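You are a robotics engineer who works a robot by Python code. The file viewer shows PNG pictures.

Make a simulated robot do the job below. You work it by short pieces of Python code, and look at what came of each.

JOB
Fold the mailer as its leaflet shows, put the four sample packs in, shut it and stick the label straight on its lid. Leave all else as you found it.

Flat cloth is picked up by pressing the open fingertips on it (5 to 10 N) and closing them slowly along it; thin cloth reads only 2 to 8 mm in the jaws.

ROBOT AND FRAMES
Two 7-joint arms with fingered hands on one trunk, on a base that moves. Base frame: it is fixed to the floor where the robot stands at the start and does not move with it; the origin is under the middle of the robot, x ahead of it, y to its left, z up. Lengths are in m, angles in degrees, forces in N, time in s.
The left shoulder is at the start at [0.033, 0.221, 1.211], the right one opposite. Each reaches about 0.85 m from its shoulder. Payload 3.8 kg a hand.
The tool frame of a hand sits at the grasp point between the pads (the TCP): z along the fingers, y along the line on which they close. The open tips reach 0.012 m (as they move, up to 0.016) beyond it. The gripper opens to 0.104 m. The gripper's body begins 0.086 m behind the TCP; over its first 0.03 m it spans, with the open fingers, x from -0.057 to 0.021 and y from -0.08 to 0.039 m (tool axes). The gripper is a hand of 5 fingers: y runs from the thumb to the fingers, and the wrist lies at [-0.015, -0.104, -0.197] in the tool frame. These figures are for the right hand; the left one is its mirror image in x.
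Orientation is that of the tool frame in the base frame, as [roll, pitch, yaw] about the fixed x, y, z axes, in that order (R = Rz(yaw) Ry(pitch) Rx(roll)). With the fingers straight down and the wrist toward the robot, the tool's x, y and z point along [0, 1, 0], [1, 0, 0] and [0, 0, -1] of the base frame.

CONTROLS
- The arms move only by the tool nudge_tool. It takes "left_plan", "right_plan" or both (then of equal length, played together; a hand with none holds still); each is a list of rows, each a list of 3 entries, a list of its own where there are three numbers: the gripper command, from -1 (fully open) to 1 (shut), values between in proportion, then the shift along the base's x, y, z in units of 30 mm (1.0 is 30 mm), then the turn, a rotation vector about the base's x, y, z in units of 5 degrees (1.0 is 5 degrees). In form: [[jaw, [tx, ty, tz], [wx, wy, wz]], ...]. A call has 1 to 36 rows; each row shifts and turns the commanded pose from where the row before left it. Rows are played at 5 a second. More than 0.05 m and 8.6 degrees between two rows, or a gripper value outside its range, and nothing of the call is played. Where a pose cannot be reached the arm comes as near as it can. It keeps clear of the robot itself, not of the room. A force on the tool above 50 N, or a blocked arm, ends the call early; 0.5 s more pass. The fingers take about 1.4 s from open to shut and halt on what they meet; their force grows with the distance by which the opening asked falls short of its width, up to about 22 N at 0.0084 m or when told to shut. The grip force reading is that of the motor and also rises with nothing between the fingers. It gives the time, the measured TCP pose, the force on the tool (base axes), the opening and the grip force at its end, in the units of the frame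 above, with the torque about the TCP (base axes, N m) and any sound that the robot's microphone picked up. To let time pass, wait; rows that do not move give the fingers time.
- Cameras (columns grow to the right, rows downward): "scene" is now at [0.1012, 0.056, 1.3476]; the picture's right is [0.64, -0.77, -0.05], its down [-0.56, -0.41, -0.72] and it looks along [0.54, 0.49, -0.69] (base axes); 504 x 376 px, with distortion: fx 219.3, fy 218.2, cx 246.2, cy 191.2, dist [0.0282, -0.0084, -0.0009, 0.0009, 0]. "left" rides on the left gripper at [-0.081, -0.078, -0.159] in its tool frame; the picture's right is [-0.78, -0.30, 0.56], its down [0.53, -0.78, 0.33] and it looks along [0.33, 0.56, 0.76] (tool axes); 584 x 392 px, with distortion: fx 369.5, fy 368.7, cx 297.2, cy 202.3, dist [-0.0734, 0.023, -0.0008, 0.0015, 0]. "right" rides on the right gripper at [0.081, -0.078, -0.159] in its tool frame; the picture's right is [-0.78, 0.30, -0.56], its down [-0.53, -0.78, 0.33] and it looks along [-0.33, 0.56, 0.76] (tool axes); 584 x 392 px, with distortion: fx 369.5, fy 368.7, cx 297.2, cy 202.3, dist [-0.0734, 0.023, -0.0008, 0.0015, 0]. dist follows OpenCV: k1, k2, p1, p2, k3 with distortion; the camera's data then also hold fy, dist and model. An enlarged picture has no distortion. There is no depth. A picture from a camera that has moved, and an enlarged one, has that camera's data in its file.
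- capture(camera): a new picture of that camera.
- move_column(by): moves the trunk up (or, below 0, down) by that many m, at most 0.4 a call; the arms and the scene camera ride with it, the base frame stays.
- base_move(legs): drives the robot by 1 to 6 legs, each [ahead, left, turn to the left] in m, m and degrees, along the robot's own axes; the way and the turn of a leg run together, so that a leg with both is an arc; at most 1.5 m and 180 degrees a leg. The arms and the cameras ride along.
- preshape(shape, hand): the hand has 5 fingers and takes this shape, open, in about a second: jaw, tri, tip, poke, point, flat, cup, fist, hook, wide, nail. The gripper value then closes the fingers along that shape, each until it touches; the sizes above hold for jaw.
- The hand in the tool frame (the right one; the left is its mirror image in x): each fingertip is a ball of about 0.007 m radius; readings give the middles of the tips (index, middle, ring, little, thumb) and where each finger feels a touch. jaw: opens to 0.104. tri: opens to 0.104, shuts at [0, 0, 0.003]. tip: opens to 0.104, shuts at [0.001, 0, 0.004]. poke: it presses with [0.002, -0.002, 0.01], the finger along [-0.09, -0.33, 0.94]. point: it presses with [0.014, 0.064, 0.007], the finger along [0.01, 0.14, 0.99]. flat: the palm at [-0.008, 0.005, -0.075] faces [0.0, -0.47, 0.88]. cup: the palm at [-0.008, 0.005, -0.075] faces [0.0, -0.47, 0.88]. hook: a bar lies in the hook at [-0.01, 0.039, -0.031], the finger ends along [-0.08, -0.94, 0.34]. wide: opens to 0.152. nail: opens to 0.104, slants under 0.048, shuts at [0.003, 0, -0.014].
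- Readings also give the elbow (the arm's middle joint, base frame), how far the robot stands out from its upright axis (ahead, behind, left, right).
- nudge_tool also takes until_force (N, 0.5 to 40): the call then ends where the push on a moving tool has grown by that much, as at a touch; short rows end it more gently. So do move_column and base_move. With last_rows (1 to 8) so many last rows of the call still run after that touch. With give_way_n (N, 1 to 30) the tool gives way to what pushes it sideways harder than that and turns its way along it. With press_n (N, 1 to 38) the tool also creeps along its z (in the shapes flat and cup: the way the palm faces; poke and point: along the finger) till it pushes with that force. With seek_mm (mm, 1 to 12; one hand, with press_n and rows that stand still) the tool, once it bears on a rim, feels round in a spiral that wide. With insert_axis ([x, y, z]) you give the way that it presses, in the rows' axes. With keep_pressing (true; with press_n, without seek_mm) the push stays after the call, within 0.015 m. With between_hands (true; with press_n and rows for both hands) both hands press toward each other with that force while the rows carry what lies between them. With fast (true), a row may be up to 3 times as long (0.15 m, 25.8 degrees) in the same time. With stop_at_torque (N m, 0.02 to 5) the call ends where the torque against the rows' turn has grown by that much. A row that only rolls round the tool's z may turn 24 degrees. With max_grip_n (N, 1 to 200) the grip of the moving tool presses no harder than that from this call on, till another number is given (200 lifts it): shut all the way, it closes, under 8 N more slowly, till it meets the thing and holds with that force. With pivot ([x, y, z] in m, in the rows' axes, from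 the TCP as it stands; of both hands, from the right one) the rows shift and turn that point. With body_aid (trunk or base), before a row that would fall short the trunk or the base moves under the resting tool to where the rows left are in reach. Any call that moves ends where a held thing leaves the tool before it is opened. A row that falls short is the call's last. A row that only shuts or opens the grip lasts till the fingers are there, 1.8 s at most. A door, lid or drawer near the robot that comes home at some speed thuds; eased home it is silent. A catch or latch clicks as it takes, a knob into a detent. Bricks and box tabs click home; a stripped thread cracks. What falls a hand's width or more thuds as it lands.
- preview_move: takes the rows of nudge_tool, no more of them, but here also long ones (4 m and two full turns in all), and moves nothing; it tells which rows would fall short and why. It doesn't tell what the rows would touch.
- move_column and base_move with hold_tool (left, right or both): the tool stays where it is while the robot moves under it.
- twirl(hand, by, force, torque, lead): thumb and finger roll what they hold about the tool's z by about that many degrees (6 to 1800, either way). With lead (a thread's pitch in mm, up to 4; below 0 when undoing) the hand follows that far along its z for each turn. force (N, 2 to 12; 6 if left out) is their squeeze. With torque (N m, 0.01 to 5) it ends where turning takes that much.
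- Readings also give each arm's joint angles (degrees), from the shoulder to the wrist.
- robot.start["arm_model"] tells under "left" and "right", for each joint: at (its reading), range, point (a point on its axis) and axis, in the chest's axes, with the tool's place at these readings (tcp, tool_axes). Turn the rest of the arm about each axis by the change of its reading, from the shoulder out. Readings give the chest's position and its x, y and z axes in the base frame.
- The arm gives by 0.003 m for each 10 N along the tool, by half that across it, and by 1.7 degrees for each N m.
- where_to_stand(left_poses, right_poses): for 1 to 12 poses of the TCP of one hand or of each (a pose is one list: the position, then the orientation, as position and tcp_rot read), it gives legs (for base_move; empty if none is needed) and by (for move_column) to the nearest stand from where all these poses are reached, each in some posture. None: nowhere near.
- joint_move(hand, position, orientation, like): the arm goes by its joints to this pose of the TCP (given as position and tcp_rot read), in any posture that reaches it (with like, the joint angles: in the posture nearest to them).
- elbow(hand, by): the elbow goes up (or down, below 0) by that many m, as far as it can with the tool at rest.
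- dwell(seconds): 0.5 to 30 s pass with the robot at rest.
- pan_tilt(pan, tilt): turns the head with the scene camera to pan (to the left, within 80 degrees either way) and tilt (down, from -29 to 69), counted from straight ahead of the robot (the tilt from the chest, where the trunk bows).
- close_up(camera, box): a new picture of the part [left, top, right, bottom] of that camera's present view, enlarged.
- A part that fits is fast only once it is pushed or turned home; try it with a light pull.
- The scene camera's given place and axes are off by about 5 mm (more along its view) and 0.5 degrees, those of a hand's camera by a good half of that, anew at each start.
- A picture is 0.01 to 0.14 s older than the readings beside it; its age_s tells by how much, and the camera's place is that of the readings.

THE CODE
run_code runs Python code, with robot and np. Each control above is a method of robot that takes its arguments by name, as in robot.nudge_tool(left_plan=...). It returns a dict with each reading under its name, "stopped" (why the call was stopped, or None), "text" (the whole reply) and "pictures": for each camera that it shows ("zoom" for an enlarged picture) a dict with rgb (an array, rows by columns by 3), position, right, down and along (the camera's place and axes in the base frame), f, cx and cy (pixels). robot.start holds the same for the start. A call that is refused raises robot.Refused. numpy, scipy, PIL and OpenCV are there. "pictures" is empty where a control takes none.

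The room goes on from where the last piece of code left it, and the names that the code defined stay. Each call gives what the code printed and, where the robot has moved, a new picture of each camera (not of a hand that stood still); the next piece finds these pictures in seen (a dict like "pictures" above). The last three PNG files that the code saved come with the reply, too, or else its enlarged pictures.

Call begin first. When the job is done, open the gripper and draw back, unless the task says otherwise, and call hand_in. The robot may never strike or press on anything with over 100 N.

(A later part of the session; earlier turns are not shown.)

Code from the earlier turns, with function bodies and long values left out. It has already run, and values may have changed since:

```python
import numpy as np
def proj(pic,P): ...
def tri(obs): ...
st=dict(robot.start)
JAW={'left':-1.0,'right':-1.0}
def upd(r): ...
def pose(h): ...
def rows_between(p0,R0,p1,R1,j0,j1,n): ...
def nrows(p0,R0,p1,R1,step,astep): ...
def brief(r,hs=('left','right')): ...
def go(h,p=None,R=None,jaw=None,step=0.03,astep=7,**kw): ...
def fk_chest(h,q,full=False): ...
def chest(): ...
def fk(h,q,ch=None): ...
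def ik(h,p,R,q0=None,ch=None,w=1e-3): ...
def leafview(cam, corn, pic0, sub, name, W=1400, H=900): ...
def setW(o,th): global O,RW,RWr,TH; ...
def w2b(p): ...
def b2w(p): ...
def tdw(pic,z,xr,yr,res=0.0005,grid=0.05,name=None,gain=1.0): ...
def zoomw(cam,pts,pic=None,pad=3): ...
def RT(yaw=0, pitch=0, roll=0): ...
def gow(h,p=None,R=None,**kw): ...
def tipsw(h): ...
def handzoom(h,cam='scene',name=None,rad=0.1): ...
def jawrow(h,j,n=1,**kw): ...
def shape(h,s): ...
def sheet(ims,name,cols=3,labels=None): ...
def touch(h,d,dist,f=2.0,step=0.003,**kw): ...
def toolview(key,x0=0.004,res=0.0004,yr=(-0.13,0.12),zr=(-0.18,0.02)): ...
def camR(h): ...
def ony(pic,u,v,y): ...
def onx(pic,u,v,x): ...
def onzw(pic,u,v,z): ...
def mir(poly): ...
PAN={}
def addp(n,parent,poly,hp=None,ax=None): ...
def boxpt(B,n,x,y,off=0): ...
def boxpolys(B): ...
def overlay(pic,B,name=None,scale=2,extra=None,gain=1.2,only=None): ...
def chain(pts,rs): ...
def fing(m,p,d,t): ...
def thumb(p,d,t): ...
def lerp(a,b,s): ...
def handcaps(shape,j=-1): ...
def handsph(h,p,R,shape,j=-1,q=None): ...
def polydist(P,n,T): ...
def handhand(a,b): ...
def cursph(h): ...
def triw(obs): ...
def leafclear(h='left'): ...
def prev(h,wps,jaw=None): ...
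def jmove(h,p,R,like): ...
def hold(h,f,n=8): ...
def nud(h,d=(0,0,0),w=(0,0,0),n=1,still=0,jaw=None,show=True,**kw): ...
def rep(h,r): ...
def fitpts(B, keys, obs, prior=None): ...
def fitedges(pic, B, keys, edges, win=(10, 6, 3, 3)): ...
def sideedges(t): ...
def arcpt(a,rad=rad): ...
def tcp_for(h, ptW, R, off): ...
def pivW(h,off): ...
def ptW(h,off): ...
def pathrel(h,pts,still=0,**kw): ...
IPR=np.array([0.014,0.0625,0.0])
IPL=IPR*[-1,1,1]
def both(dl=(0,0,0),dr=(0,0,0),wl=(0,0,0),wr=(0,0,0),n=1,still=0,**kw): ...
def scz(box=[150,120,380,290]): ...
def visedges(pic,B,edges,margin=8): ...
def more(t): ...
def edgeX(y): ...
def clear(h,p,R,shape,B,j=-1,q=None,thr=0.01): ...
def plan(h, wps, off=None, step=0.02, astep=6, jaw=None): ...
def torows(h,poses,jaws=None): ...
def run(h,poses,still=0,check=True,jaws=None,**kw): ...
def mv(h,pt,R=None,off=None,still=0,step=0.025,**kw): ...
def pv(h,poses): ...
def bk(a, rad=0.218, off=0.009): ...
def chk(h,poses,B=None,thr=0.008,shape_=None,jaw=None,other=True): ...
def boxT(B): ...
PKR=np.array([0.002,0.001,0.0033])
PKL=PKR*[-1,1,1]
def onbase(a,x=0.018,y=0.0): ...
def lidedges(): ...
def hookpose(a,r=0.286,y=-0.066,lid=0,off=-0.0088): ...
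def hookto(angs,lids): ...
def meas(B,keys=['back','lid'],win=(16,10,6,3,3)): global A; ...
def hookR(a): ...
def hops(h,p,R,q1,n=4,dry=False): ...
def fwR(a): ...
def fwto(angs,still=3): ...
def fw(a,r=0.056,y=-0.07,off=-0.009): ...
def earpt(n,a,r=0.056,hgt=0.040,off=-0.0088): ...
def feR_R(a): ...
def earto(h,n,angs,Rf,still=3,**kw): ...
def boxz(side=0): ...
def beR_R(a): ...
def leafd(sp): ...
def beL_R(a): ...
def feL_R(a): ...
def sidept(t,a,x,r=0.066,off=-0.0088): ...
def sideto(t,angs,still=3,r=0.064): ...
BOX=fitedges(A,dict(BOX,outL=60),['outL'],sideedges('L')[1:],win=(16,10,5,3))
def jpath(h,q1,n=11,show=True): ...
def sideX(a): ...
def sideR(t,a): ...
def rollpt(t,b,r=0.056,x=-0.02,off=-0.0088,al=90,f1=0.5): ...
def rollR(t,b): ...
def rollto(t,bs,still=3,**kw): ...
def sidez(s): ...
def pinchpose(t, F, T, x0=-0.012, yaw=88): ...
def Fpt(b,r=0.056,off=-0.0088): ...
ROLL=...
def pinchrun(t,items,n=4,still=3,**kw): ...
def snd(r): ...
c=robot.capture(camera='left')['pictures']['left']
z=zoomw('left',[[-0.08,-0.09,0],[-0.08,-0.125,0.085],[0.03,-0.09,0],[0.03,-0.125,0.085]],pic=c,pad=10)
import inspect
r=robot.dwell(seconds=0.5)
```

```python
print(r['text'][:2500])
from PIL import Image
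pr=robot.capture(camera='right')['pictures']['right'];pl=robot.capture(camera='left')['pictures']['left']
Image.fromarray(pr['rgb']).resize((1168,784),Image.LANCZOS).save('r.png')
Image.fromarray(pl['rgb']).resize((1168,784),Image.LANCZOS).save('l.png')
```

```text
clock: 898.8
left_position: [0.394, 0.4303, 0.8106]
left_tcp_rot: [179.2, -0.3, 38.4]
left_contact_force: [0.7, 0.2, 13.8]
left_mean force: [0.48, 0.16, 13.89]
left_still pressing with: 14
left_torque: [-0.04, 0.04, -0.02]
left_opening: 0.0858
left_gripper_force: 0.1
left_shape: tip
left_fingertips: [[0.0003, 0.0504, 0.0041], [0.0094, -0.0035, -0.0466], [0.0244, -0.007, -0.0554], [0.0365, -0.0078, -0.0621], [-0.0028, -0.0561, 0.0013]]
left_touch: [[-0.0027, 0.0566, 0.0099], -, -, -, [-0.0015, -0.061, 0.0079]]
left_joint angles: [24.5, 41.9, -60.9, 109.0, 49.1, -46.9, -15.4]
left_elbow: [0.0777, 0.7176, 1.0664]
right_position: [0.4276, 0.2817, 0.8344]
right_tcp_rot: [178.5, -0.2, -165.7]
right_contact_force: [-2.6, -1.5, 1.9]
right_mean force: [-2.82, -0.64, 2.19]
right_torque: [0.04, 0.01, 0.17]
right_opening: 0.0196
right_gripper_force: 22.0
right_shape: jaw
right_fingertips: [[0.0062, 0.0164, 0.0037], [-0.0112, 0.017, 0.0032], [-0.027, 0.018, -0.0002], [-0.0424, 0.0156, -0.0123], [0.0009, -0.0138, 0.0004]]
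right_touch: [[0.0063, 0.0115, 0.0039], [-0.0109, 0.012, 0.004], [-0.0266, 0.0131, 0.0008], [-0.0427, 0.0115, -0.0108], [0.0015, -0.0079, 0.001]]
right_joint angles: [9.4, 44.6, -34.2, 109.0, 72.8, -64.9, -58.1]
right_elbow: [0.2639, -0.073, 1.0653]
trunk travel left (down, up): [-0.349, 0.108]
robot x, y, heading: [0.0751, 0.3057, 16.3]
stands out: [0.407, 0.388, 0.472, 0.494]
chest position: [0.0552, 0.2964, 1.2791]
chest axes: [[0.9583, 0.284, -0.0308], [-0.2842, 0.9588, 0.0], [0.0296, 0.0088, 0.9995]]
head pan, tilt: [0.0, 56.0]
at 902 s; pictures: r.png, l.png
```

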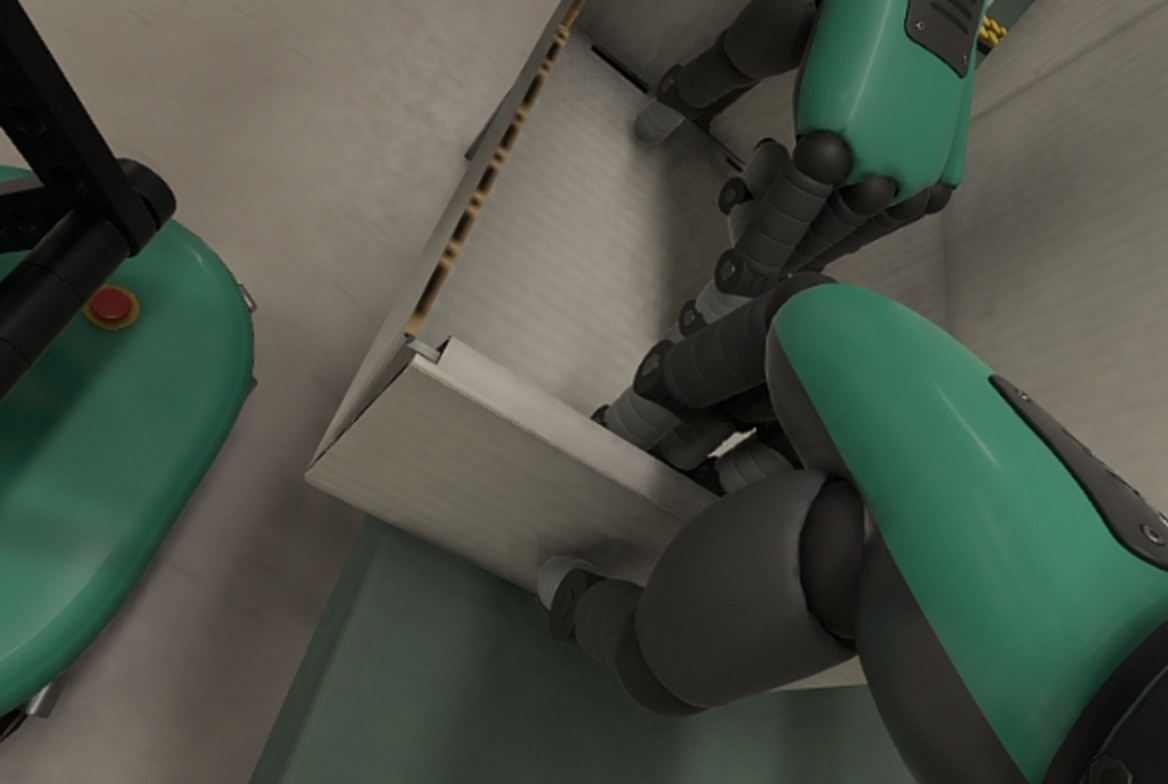

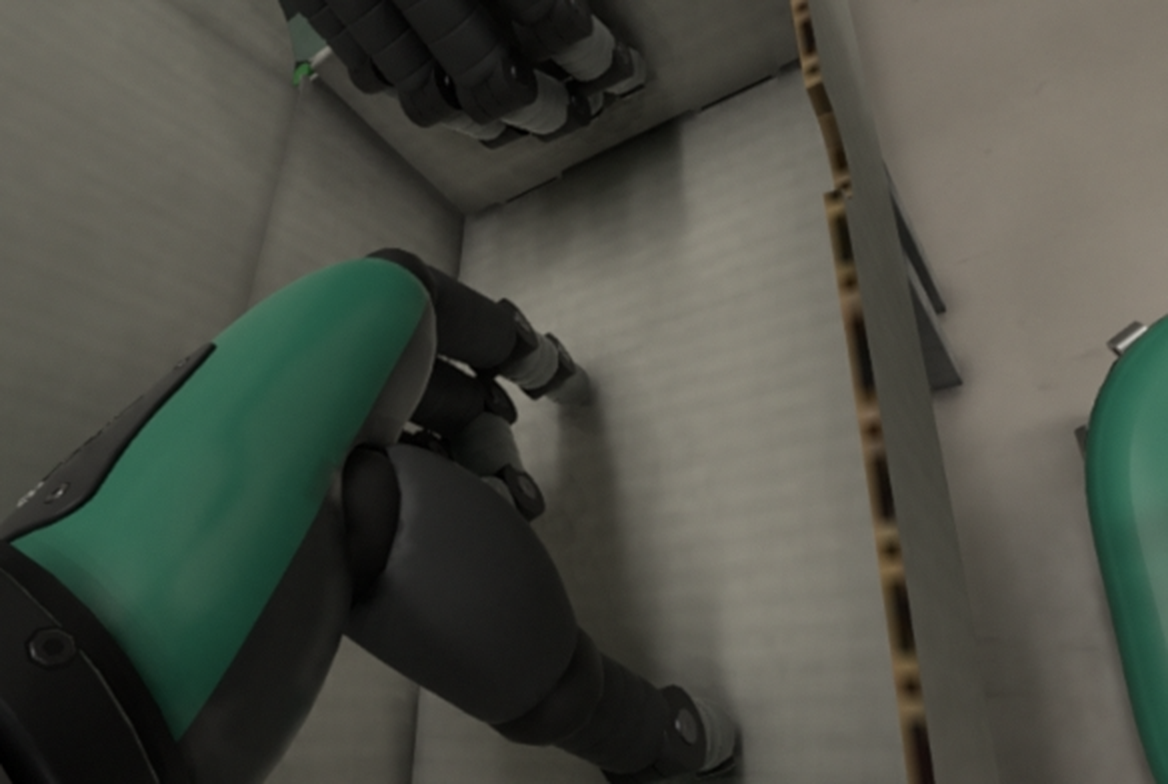

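```python
def stt(r,h='right'):
    print('  open',r[h+'_opening'],'grip',r[h+'_gripper_force'],'F',np.round(np.array(r[h+'_contact_force'])@RW,1),'W',b2w(r[h+'_position']),snd(r))
r=upd(robot.dwell(seconds=4)); stt(r)
rows=[]
for k in range(3):
    rows+=[[1.0,[0,0,0],(RW@np.array([1.5,0,0])/5).tolist()]]*2+[[1.0,[0,0,0],(RW@np.array([-1.5,0,0])/5).tolist()]]*2
r=upd(robot.nudge_tool(right_plan=rows+[[1.0,[0,0,0],[0,0,0]]]*3)); stt(r); print(r['right_fingertips'])
```

```text
open 0.0184 grip 21.7 F [-2.9 -1.8  1.8] W [-0.0123 -0.1161  0.0346] []
  open 0.0172 grip 21.9 F [-2.8 -3.1  1.5] W [-0.0123 -0.1163  0.0345] []
[[0.0072, 0.0136, 0.003], [-0.013, 0.0153, 0.0026], [-0.0279, 0.016, 0.0], [-0.0425, 0.0139, -0.0128], [0.0009, -0.0121, 0.0013]]
at 912 s; pictures: scene
```

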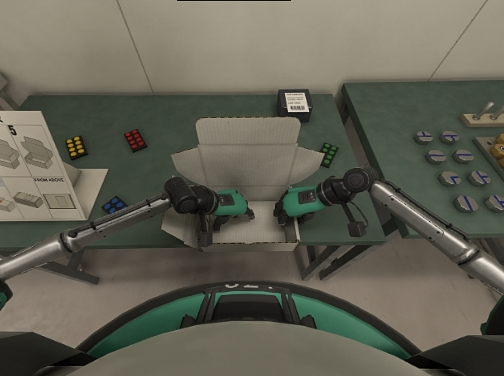

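```python
def wig(h='right',a=1.5,k=3,dz=0.0):
    rows=[]
    for i in range(k):
        rows+=[[JAW[h],[0,0,dz/0.03],(RW@np.array([a,0,0])/5).tolist()]]*2+[[JAW[h],[0,0,-dz/0.03],(RW@np.array([-a,0,0])/5).tolist()]]*2
    r=upd(robot.nudge_tool(**{h+'_plan':rows+[[JAW[h],[0,0,0],[0,0,0]]]*3})); stt(r,h); return r
r=nud('right',(0.0005,-0.0012,0),n=2,still=2,show=False); stt(r)
r=wig(k=5)
print(r['right_fingertips'])
```

```text
open 0.0148 grip 22.1 F [-3.6 -4.   1.4] W [-0.0111 -0.1168  0.0343] []
  open 0.0132 grip 22.1 F [-3.  -4.8  1.5] W [-0.0103 -0.1177  0.032 ] []
[[0.0068, 0.0104, 0.0028], [-0.0111, 0.0121, 0.0027], [-0.0267, 0.0124, -0.0002], [-0.043, 0.0128, -0.0133], [0.0012, -0.01, 0.0011]]
at 920 s; pictures: scene, right
```

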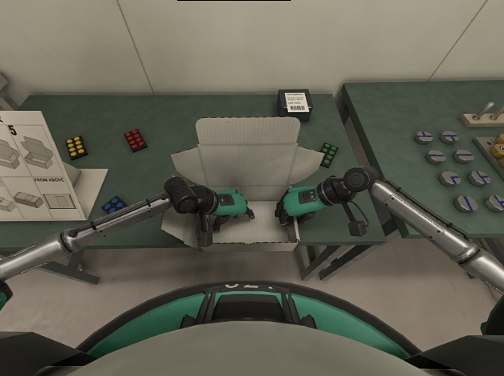

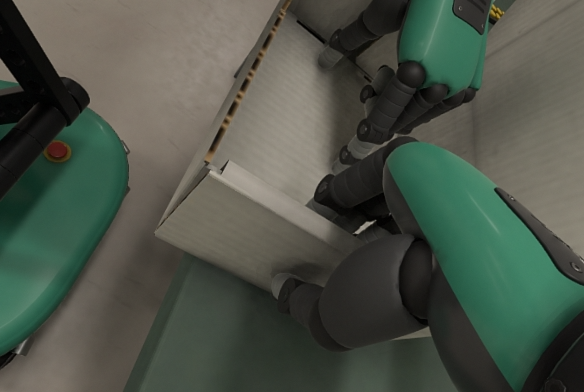

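```python
r=nud('right',(-0.001,-0.002,0),n=2,still=4,show=False); stt(r)
print(r['right_fingertips'])
r=wig(k=2,a=1.0)
print(r['right_fingertips'])
pl=robot.capture(camera='left')['pictures']['left']
z=robot.close_up(camera='left',box=[200,0,420,147])['pictures']['zoom']; Image.fromarray(z['rgb']).save('l.png')
```

```text
open 0.01 grip 22.4 F [-0.6 -1.5 -0.5] W [-0.0115 -0.1186  0.0345] []
[[0.0059, 0.01, 0.0028], [-0.0111, 0.0121, 0.0027], [-0.0267, 0.0124, -0.0002], [-0.043, 0.0128, -0.0133], [-0.0002, -0.009, 0.0007]]
  open 0.0085 grip 22.2 F [-0.8 -2.5  0.6] W [-0.0118 -0.1185  0.0347] []
[[0.0059, 0.01, 0.0028], [-0.0111, 0.0109, 0.0036], [-0.0278, 0.0117, 0.0001], [-0.043, 0.0128, -0.0133], [0.0002, -0.0089, 0.0011]]
at 927 s; pictures: scene, right, l.png
```

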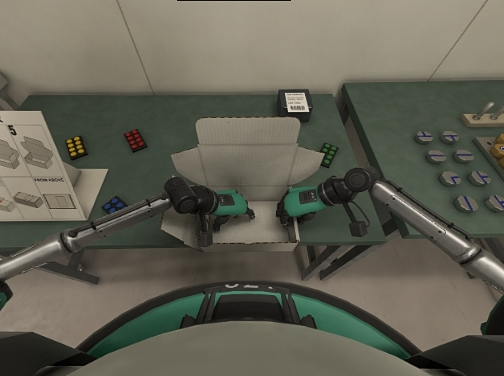

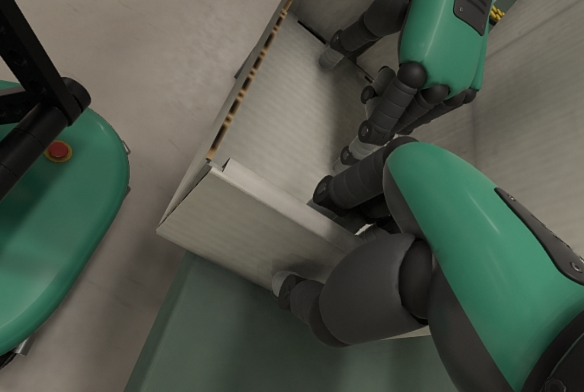

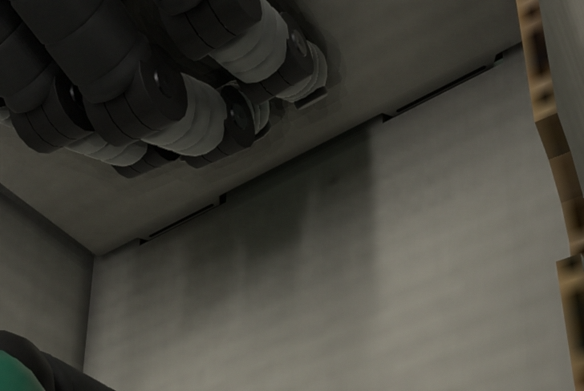

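```python
print(r['text'])
z=robot.close_up(camera='left',box=[330,5,410,59])['pictures']['zoom']; Image.fromarray(np.clip(z['rgb'].astype(float)*1.8,0,255).astype(np.uint8)).resize((1168,784),Image.LANCZOS).save('l.png')
z=robot.close_up(camera='left',box=[225,60,305,114])['pictures']['zoom']; Image.fromarray(np.clip(z['rgb'].astype(float)*2.2,0,255).astype(np.uint8)).resize((1168,784),Image.LANCZOS).save('l2.png')
```

```text
clock: 926.7
left_position: [0.3957, 0.4302, 0.8124]
left_tcp_rot: [179.2, -0.2, 38.4]
left_contact_force: [0.2, 0.9, 15.1]
left_mean force: [0.23, 0.36, 14.21]
left_still pressing with: 14
left_torque: [-0.09, 0.01, -0.08]
left_opening: 0.0862
left_gripper_force: 0.1
left_shape: tip
left_fingertips: [[-0.0003, 0.0501, 0.004], [0.0094, -0.0035, -0.0466], [0.0244, -0.007, -0.0554], [0.0365, -0.0078, -0.0621], [-0.0033, -0.0572, 0.0008]]
left_touch: [[-0.003, 0.0561, 0.0102], -, -, -, [-0.0019, -0.0616, 0.0086]]
left_joint angles: [24.5, 41.9, -60.9, 109.0, 49.2, -46.8, -15.5]
left_elbow: [0.0798, 0.7202, 1.0671]
right_position: [0.4297, 0.2792, 0.8347]
right_tcp_rot: [178.6, -0.3, -165.7]
right_contact_force: [-0.1, -2.6, 0.6]
right_mean force: [-0.63, -2.54, 0.29]
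right_torque: [-0.08, 0.07, 0.29]
right_opening: 0.0085
right_gripper_force: 22.2
right_shape: jaw
right_fingertips: [[0.0059, 0.01, 0.0028], [-0.0111, 0.0109, 0.0036], [-0.0278, 0.0117, 0.0001], [-0.043, 0.0128, -0.0133], [0.0002, -0.0089, 0.0011]]
right_touch: [[0.0057, 0.0042, 0.0021], [-0.0106, 0.0062, 0.004], [-0.0282, 0.0061, 0.0], [-0.0428, 0.0074, -0.0131], [0.0009, -0.004, 0.0017]]
right_joint angles: [9.7, 45.3, -34.4, 108.9, 73.4, -64.9, -58.4]
right_elbow: [0.266, -0.0744, 1.0646]
right joints allow a turn about the tool's z of: [120.0, -160.0]
trunk travel left (down, up): [-0.349, 0.108]
robot x, y, heading: [0.0751, 0.3057, 16.3]
stands out: [0.407, 0.388, 0.472, 0.497]
chest position: [0.0558, 0.2965, 1.2787]
chest axes: [[0.9583, 0.2841, -0.0311], [-0.2842, 0.9588, 0.0003], [0.0299, 0.0085, 0.9995]]
head pan, tilt: [0.0, 56.0]
at 930 s; pictures: l.png, l2.png
```

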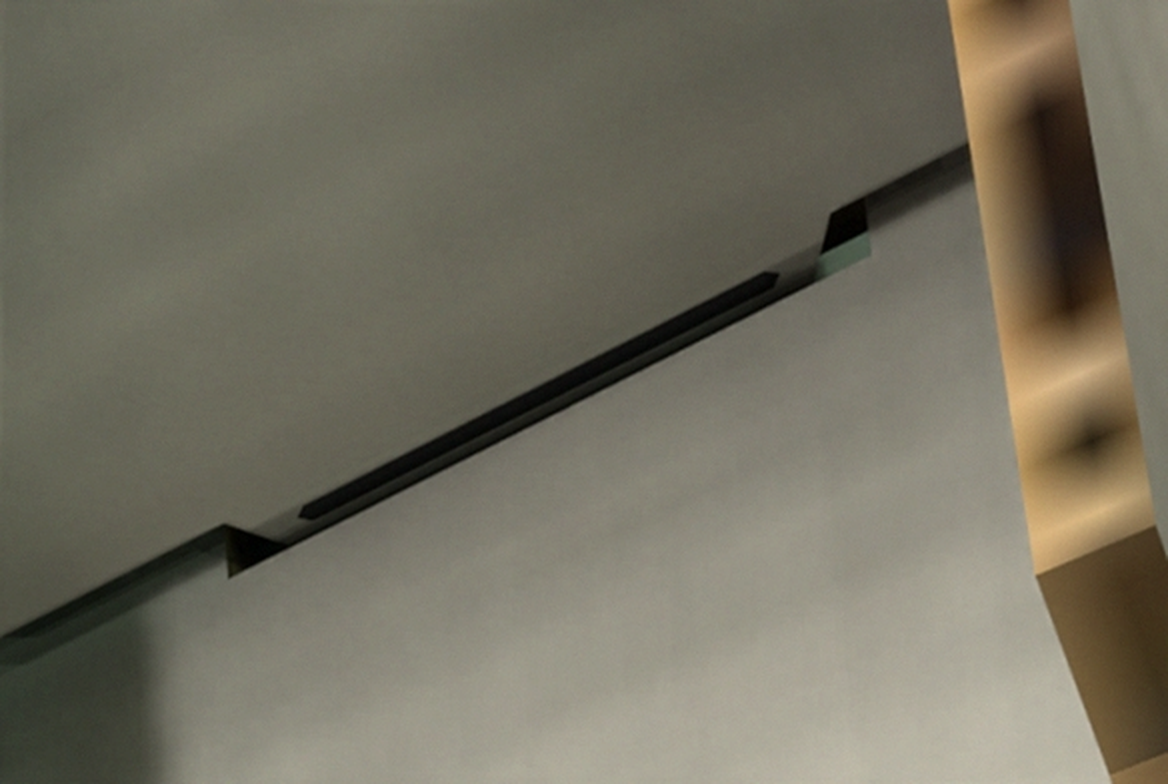

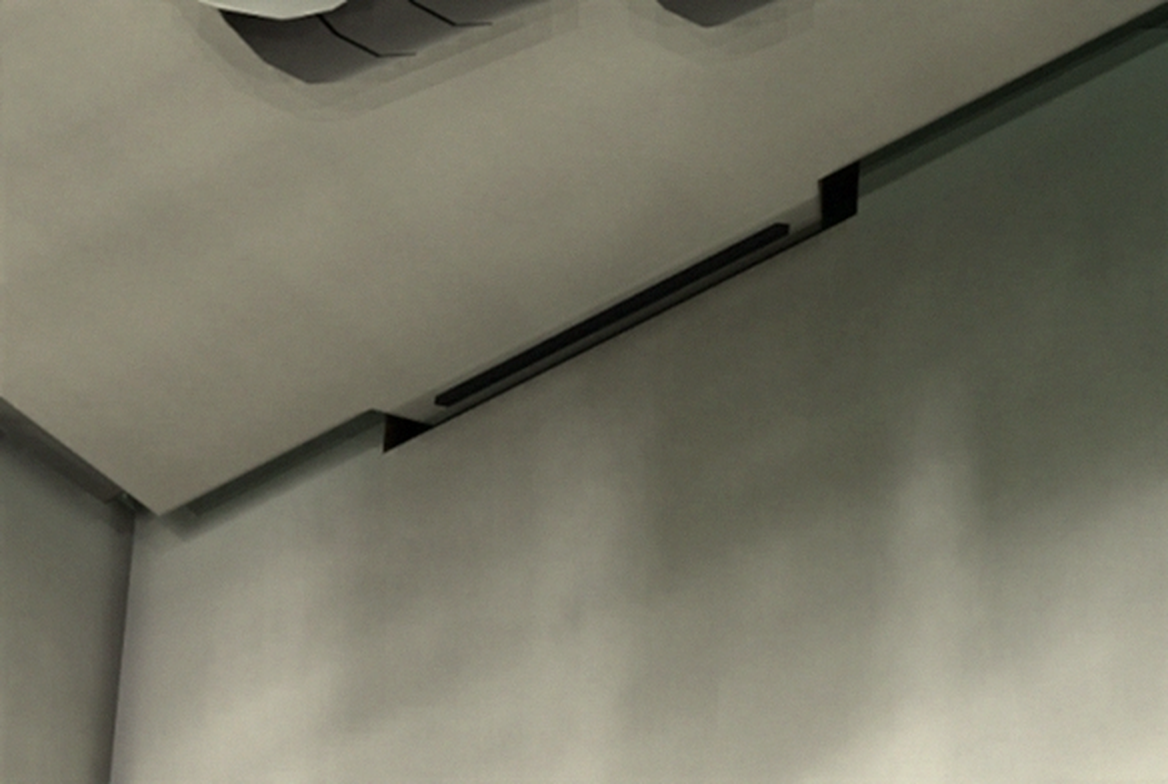

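```python
r=nud('right',(0,-0.0015,0),n=2,still=3,show=False); stt(r)
r=nud('right',(0,0,-0.002),n=2,still=3,show=False); stt(r)
r=nud('right',(0,-0.001,-0.001),n=2,still=3,show=False); stt(r)
print(r.keys())
z=robot.close_up(camera='left',box=[330,5,410,59])['pictures']['zoom']; Image.fromarray(np.clip(z['rgb'].astype(float)*1.8,0,255).astype(np.uint8)).resize((1168,784),Image.LANCZOS).save('l.png')
```

```text
open 0.0085 grip 21.7 F [ 0.6 -0.5  3.1] W [-0.0122 -0.1191  0.0338] []
  open 0.0086 grip 21.8 F [-0.6 -0.5  4.7] W [-0.0122 -0.1191  0.0335] []
  open 0.0086 grip 21.4 F [-0.3  1.2  5.5] W [-0.0127 -0.1202  0.0324] []
dict_keys(['stopped', 'text', 'clock', 'left_position', 'left_tcp_rot', 'left_contact_force', 'left_mean force', 'left_still pressing with', 'left_torque', 'left_opening', 'left_gripper_force', 'left_shape', 'left_fingertips', 'left_touch', 'left_joint angles', 'left_elbow', 'right_position', 'right_tcp_rot', 'right_contact_force', 'right_mean force', 'right_torque', 'right_opening', 'right_gripper_force', 'right_shape', 'right_fingertips', 'right_touch', 'right_joint angles', 'right_elbow', "right joints allow a turn about the tool's z of", 'trunk travel left (down, up)', 'robot x, y, heading', 'stands out', 'chest position', 'chest axes', 'head pan, tilt', 'pictures'])
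at 937 s; pictures: scene, l.png
```

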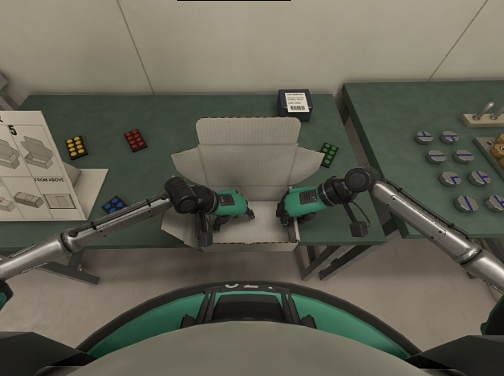

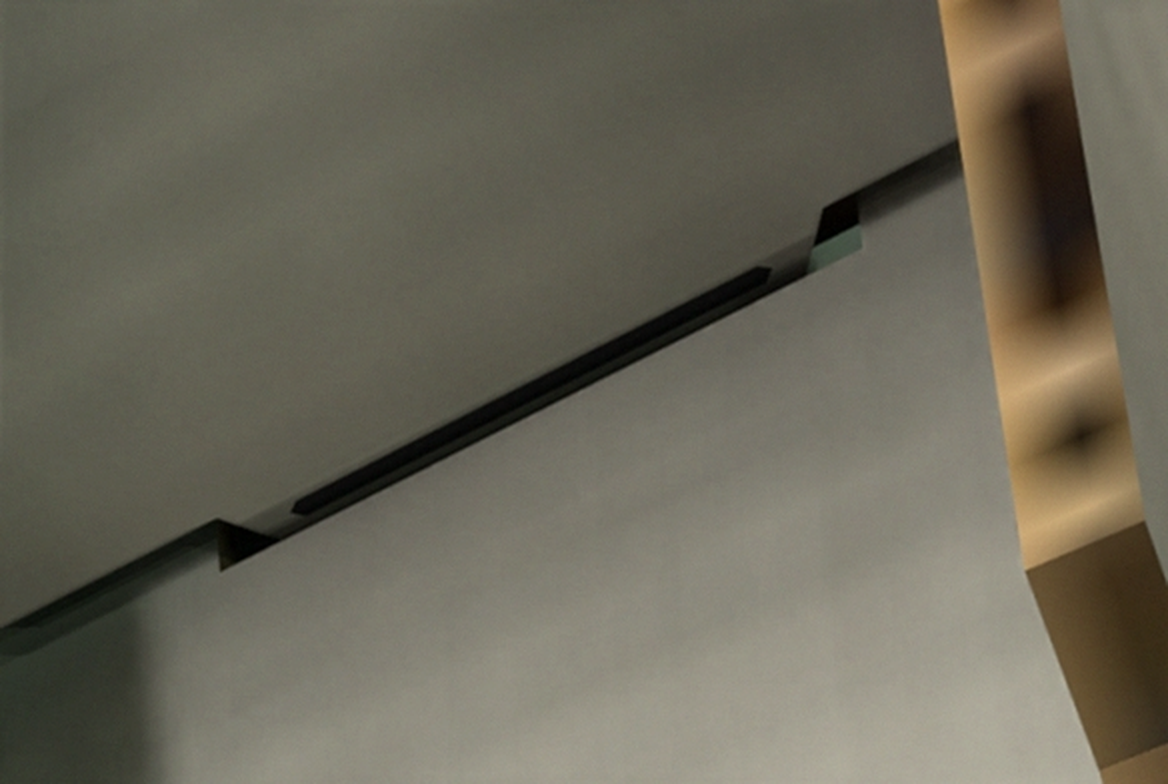

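```python
r=nud('right',(0,0,0.002),n=2,still=1,show=False); stt(r)
for j in (0.8,0.6,0.3):
    r=nud('right',jaw=j,n=1,still=3,show=False); stt(r); print(r['right_touch'])
z=robot.close_up(camera='left',box=[330,5,410,59])['pictures']['zoom']; Image.fromarray(np.clip(z['rgb'].astype(float)*1.8,0,255).astype(np.uint8)).resize((1168,784),Image.LANCZOS).save('l.png')
z=robot.close_up(camera='left',box=[200,0,420,147])['pictures']['zoom']; Image.fromarray(np.clip(z['rgb'].astype(float)*1.8,0,255).astype(np.uint8)).resize((1168,784),Image.LANCZOS).save('l2.png')
```

```text
open 0.0086 grip 22.3 F [0.5 1.5 2.4] W [-0.0128 -0.1203  0.0326] []
  open 0.0132 grip 4.0 F [-0.2  2.7  0.9] W [-0.0118 -0.121   0.0324] ['heard: click, click']
[[0.0064, 0.0053, 0.0045], [-0.0127, 0.007, 0.004], [-0.0272, 0.0076, -0.0004], [-0.0428, 0.0101, -0.0129], [0.001, -0.0033, 0.001]]
  open 0.0228 grip 0.1 F [ 1.  -1.  -0.5] W [-0.0118 -0.1215  0.0322] []
Traceback (most recent call last):
  File "code130", line 3, in <module>
    r=nud('right',jaw=j,n=1,still=3,show=False); stt(r); print(r['right_touch'])
                                                               ~^^^^^^^^^^^^^^^
KeyError: 'right_touch'
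at 943 s; pictures: scene, right
```

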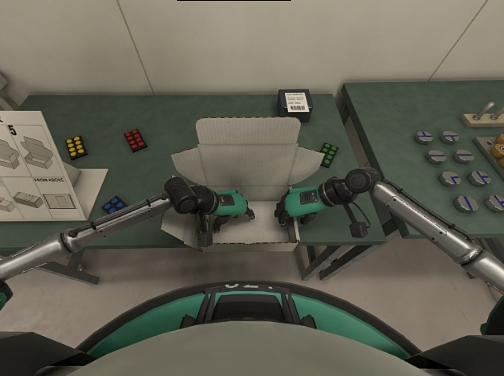

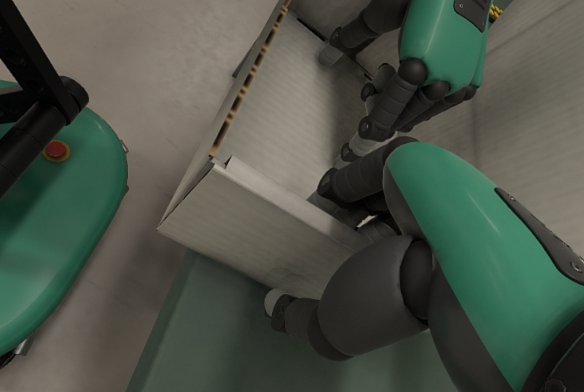

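```python
r=nud('right',jaw=0.2,n=1,still=2,show=False); stt(r)
z=robot.close_up(camera='left',box=[200,0,420,147])['pictures']['zoom']; Image.fromarray(np.clip(z['rgb'].astype(float)*1.8,0,255).astype(np.uint8)).resize((1168,784),Image.LANCZOS).save('l2.png')
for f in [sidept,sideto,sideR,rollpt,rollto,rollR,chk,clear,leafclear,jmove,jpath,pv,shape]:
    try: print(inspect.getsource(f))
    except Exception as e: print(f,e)
print(sideX,IPR,IPL,PKR,PKL)
```

```text
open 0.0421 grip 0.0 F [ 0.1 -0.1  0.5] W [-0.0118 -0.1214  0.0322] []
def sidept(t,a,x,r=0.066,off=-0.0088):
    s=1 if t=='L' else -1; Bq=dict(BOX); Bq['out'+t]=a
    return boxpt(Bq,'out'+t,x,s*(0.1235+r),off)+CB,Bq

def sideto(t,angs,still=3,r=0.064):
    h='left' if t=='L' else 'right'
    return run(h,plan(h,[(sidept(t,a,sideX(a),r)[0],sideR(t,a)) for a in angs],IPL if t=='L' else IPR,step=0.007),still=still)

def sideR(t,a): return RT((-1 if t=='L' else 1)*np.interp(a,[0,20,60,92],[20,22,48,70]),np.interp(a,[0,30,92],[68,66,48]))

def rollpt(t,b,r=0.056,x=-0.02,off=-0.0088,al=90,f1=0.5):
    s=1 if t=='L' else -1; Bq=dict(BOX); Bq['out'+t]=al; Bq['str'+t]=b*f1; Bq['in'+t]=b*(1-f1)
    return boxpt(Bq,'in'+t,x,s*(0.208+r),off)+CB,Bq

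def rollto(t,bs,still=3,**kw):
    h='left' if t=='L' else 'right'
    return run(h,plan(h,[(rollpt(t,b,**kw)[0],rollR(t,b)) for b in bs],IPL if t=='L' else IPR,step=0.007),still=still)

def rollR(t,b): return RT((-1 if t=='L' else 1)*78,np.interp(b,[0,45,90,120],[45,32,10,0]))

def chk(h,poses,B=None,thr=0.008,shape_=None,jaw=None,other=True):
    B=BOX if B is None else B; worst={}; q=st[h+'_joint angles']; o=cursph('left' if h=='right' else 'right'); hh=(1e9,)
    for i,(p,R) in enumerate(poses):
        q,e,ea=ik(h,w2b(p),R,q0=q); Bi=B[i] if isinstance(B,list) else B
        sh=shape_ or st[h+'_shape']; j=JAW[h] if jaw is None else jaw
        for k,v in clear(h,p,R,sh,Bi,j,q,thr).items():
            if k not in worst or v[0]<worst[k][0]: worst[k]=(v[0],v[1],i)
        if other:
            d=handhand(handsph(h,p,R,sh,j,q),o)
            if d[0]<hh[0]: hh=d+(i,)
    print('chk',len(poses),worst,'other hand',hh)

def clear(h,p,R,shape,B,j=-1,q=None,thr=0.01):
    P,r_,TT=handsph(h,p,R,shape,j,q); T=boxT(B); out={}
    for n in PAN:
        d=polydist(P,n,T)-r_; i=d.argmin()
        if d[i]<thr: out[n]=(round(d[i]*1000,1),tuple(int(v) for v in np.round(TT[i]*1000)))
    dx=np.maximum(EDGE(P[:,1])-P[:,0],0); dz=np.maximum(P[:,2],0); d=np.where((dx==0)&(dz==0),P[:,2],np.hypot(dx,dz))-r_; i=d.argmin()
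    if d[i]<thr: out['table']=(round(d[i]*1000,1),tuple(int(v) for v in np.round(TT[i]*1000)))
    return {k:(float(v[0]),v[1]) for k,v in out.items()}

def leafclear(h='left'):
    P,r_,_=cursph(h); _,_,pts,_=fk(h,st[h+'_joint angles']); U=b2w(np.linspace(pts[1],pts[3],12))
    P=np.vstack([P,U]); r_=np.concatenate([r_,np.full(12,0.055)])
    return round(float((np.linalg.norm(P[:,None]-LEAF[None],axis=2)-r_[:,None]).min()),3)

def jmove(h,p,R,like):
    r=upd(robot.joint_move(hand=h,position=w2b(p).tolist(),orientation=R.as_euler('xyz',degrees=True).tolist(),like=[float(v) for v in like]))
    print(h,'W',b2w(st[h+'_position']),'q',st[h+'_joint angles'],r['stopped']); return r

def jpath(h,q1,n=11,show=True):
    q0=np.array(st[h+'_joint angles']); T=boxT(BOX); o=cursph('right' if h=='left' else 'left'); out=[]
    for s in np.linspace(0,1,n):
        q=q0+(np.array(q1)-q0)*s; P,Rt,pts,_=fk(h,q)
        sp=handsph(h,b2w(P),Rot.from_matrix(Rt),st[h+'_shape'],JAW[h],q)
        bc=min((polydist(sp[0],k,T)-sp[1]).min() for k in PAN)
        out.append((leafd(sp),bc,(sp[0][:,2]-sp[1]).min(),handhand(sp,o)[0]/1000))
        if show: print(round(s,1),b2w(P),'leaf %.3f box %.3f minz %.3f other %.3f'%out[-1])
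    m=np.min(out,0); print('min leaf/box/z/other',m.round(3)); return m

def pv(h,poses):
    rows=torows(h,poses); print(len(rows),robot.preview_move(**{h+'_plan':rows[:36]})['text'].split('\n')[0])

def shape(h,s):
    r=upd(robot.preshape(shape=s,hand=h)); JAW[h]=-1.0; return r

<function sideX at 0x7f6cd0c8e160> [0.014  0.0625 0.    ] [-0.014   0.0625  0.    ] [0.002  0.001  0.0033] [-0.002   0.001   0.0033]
at 947 s; pictures: scene, right, l2.png
```

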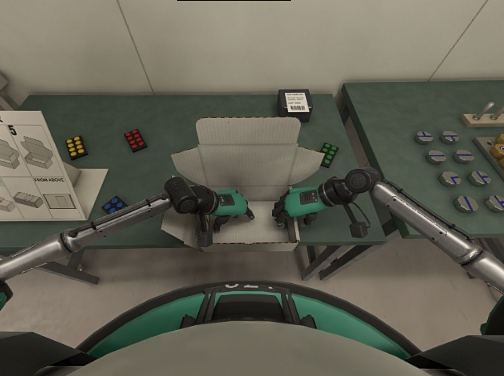

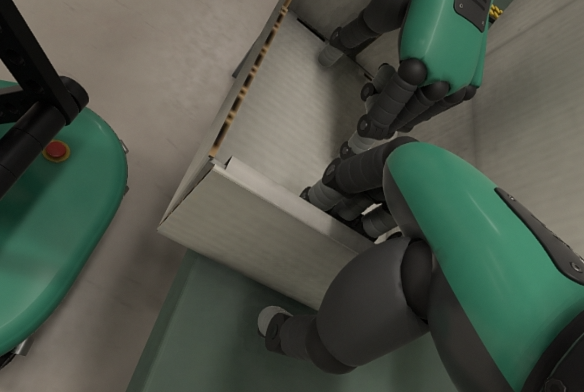

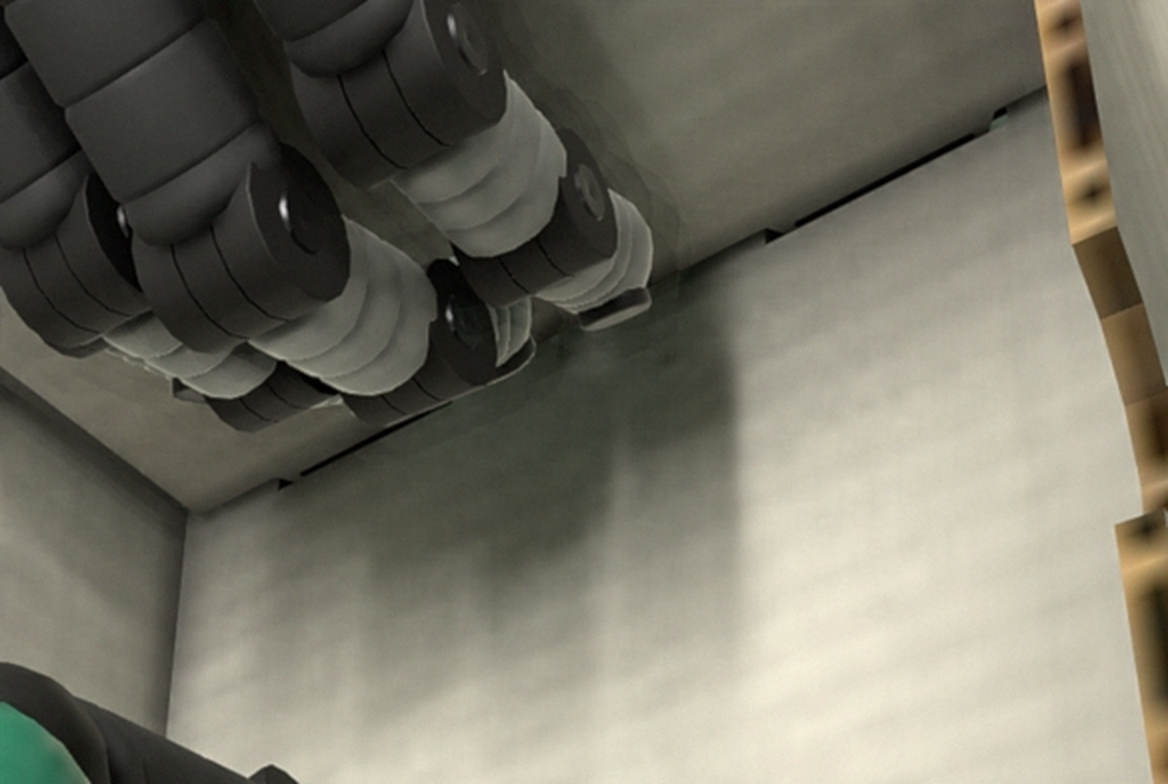

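```python
BOX.update(outR=90,strR=90,inR=90,back=88)
print(ptW('right',[0,0,0]),ptW('left',[0,0,0]))
pr_=plan('right',[((-0.012,-0.121,0.11),RT(88,0))]); chk('right',pr_); pv('right',pr_)
pl_=plan('left',[((-0.003,0.037,0.10),RT(-68,0)),((-0.02,0.06,0.17),RT(-70,15)),((-0.03,0.16,0.20),RT(-70,35)),((-0.04,0.27,0.17),RT(-65,48))]); chk('left',pl_); pv('left',pl_)
q=st['left_joint angles']
for p,R in pl_[::3]+pl_[-1:]:
    q,e,ea=ik('left',w2b(p),R,q0=q); print(p.round(3),np.round(q,0),round(e,4),'leaf',round(leafd(handsph('left',p,R,'tip',-1,q)),3))
for a in (60,75,90):
    p=sidept('L',a,sideX(a),0.064)[0]; R=sideR('L',a); print(a,p,tcp_for('left',p,R,IPL))
```

```text
[-0.0118 -0.1214  0.0322] [-0.0026  0.0361  0.0126]
chk 4 {'inR': (7.5, (-42, 27, -29), 0)} other hand (61.8, [-11.0, 40.0, -19.0], [-6.0, 45.0, -37.0], 0)
4 every row is in reach
chk 21 {'inL': (2.2, (0, -60, 2), 13)} other hand (43.9, [-6.0, 59.0, 3.0], [-11.0, 44.0, -33.0], 2)
21 every row is in reach
[-0.003  0.036  0.03 ] [ 25.  43. -60. 112.  49. -49. -14.] 0.0001 leaf 0.266
[-0.003  0.037  0.083] [ 28.  45. -58. 119.  51. -56.  -9.] 0.0003 leaf 0.271
[-0.012  0.048  0.135] [ 27.  54. -52. 128.  60. -50. -12.] 0.0005 leaf 0.282
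[-0.022  0.077  0.175] [ 21.  69. -46. 134.  79. -34. -25.] 0.0017 leaf 0.286
[-0.027  0.127  0.19 ] [-22.  61.  -1. 132. 104. -40. -59.] 0.005 leaf 0.241
[-0.032  0.178  0.195] [-33.  48.  16. 126. 117. -54. -77.] 0.0013 leaf 0.207
[-0.037  0.233  0.18 ] [-36.  40.  22. 117. 126. -65. -89.] 0.0006 leaf 0.177
[-0.04  0.27  0.17] [-35.  37.  25. 109. 131. -72. -95.] 0.0003 leaf 0.163
60 [-0.0367  0.1659  0.0533] [-0.0489  0.2004  0.0007]
75 [-0.0302  0.1515  0.0622] [-0.0381  0.1909  0.0123]
90 [-0.0259  0.1353  0.067 ] [-0.0279  0.1789  0.0201]
at 950 s; pictures: scene
```

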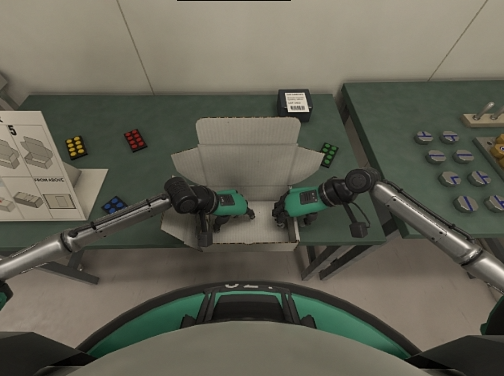

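```python
r=run('right',pr_,still=1)
r=nud('left',(0,0,0.05),n=3,still=1)
r=jawrow('left',0.7)
pl_=plan('left',[((-0.003,0.037,0.11),RT(-68,0)),((-0.02,0.06,0.175),RT(-70,15)),((-0.03,0.16,0.205),RT(-70,35)),((-0.04,0.27,0.175),RT(-62,50))]); chk('left',pl_,thr=0.015)
r=run('left',pl_,still=2); print('leaf',leafclear())
```

```text
right W [-0.0124 -0.1193  0.1109] F [ 0.5 -0.4 -0.2] idx [-0.0177 -0.0911  0.1071] th [-0.0134 -0.1483  0.1074] touch [] 
   q [13.4, 49.5, -30.8, 119.3, 75.7, -71.6, -48.6]
left W [-0.0035  0.0395  0.0557] F [ 0.4 -0.2  0.5] idx [ 0.0172 -0.0111  0.0521] th [-0.0259  0.0951  0.0542] touch [] 
chk 19 {} other hand (65.8, [-8.0, 26.0, -80.0], [-11.0, 44.0, -33.0], 0)
left W [-0.041   0.2716  0.1742] F [-0.5  0.   0. ] idx [-0.0358  0.2601  0.1838] th [-0.0447  0.2784  0.1605] touch [] 
    left_mean force: [-0.33, 0.45, 0.09]
   q [-34.7, 31.7, 27.7, 110.6, 128.5, -72.4, -93.1]
leaf 0.171
at 963 s; pictures: scene, right, left
```

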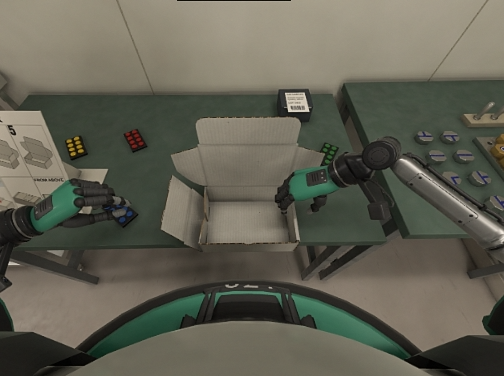

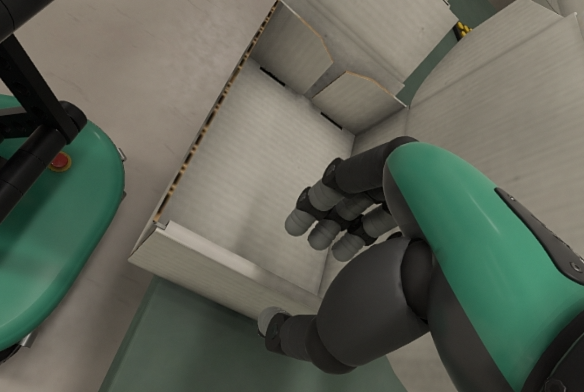

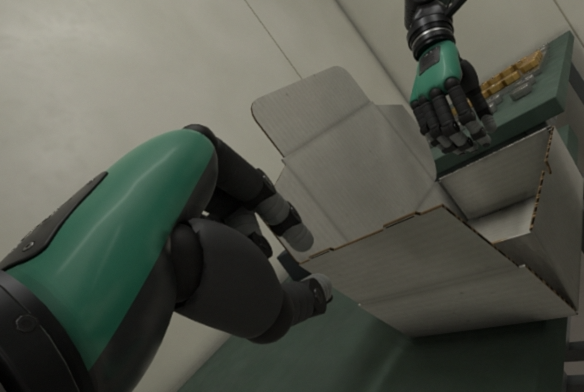

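```python
zp=boxz(0); overlay(zp,BOX,'a.png')
zl=zoomw('scene',[[-0.09,0.08,0],[-0.09,0.22,0.16],[0.09,0.22,0.16],[0.09,0.08,0.0]])
B2=fitedges(zl,BOX,['outL','inL'],sideedges('L')+[('outL',(-0.08,0.13),(-0.08,0.2))])
overlay(zl,B2,'b.png')
```

```text
{'outL': 62.7001, 'inL': 7.2599} n 57 med 0.73
at 963 s; pictures: a.png, b.png
```

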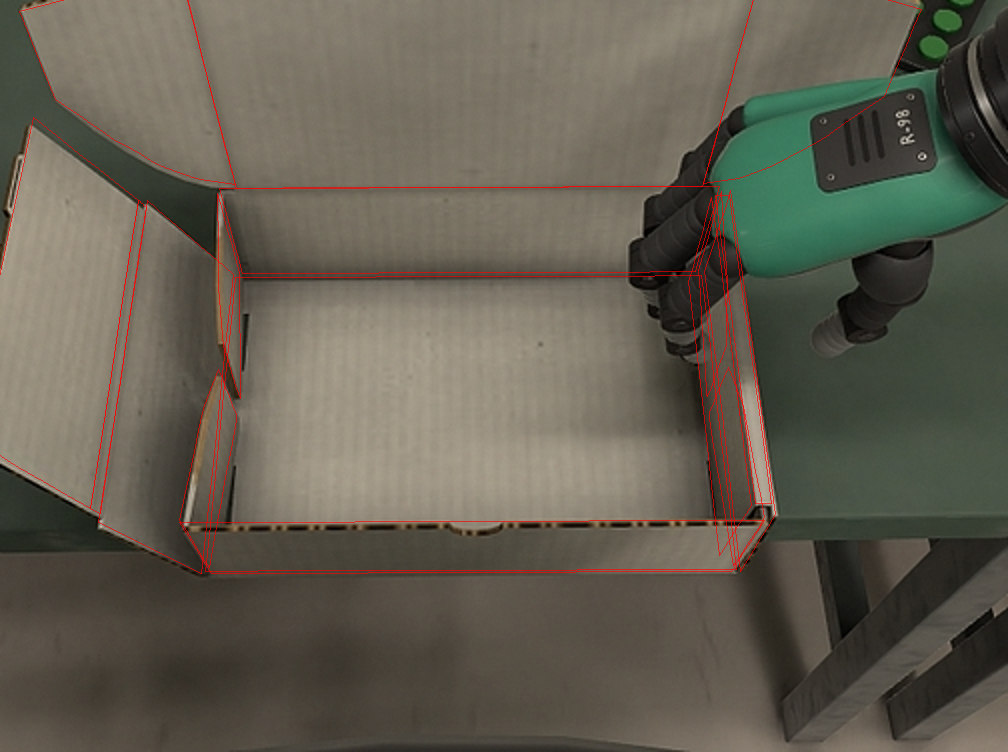

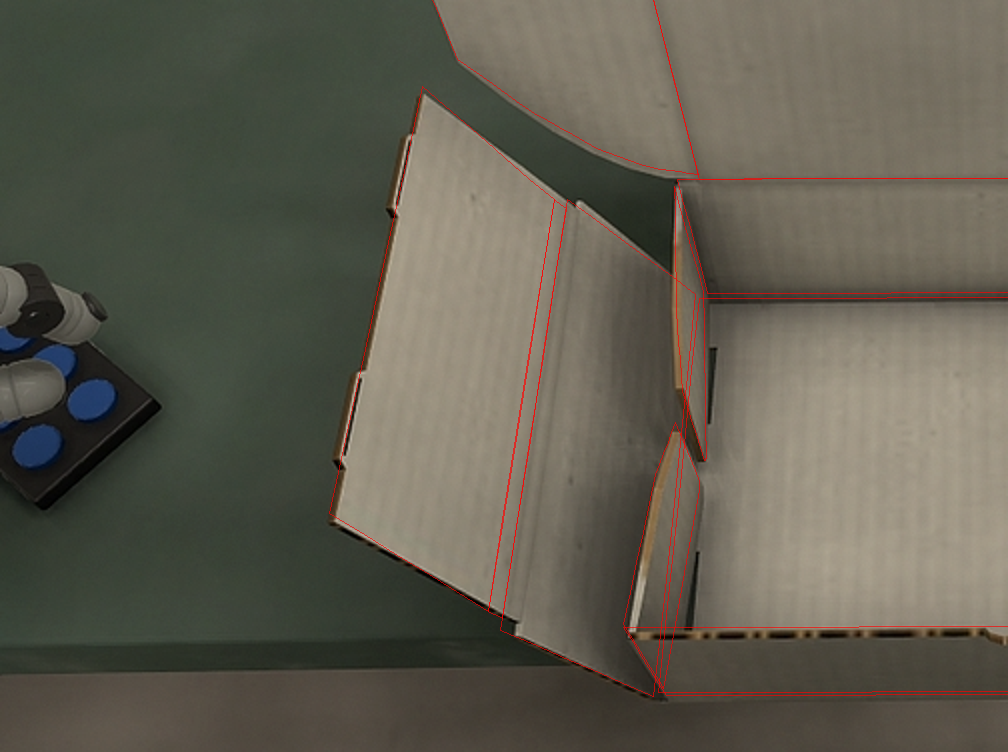

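```python
BOX['x']=0.0
r=shape('right','tip')
pr_=plan('right',[((-0.003,-0.037,0.11),RT(68,0.3)),((-0.003,-0.037,0.022),RT(68,0.3))]); chk('right',pr_,thr=0.012)
r=run('right',pr_,still=1)
r=touch('right',(0,0,-1),0.02,f=3)
r=hold('right',14)
```

```text
chk 10 {'inR': (11.9, (0, -60, 2), 6), 'base': (8.7, (0, -60, 2), 9), 'table': (11.7, (0, -60, 2), 9)} other hand (240.6, [6.0, 59.0, 3.0], [-6.0, 15.0, 4.0], 4)
right W [-0.0027 -0.0373  0.0219] F [ 0.6 -0.1  0.5] idx [0.0183 0.0153 0.0192] th [-0.0252 -0.0928  0.0189] touch [] 
   q [10.4, 35.4, -42.6, 111.2, 46.8, -57.5, -25.9]
touch stopped in row 6 (right hand): the force on the tool changed by as much as was asked; the commanded pose now lies on the row's line, as far along as the tool got W [-0.0032 -0.0375  0.0113] F [-0.2098 -0.3549  1.4   ] tips [0.0186 0.017  0.0098]
hold None [-0.0017 -0.0345  0.0108] F [-0.0416  1.2642 12.4   ] [[0.0014, 0.0568, 0.0095], None, None, None, [0.002, -0.0647, 0.007]] [[-0.0009, 0.055, 0.0027], [-0.0091, -0.0029, -0.0475], [-0.0248, -0.0071, -0.0545], [-0.0372, -0.0079, -0.0611], [0.0, -0.0613, 0.0004]]
at 972 s; pictures: scene, right
```

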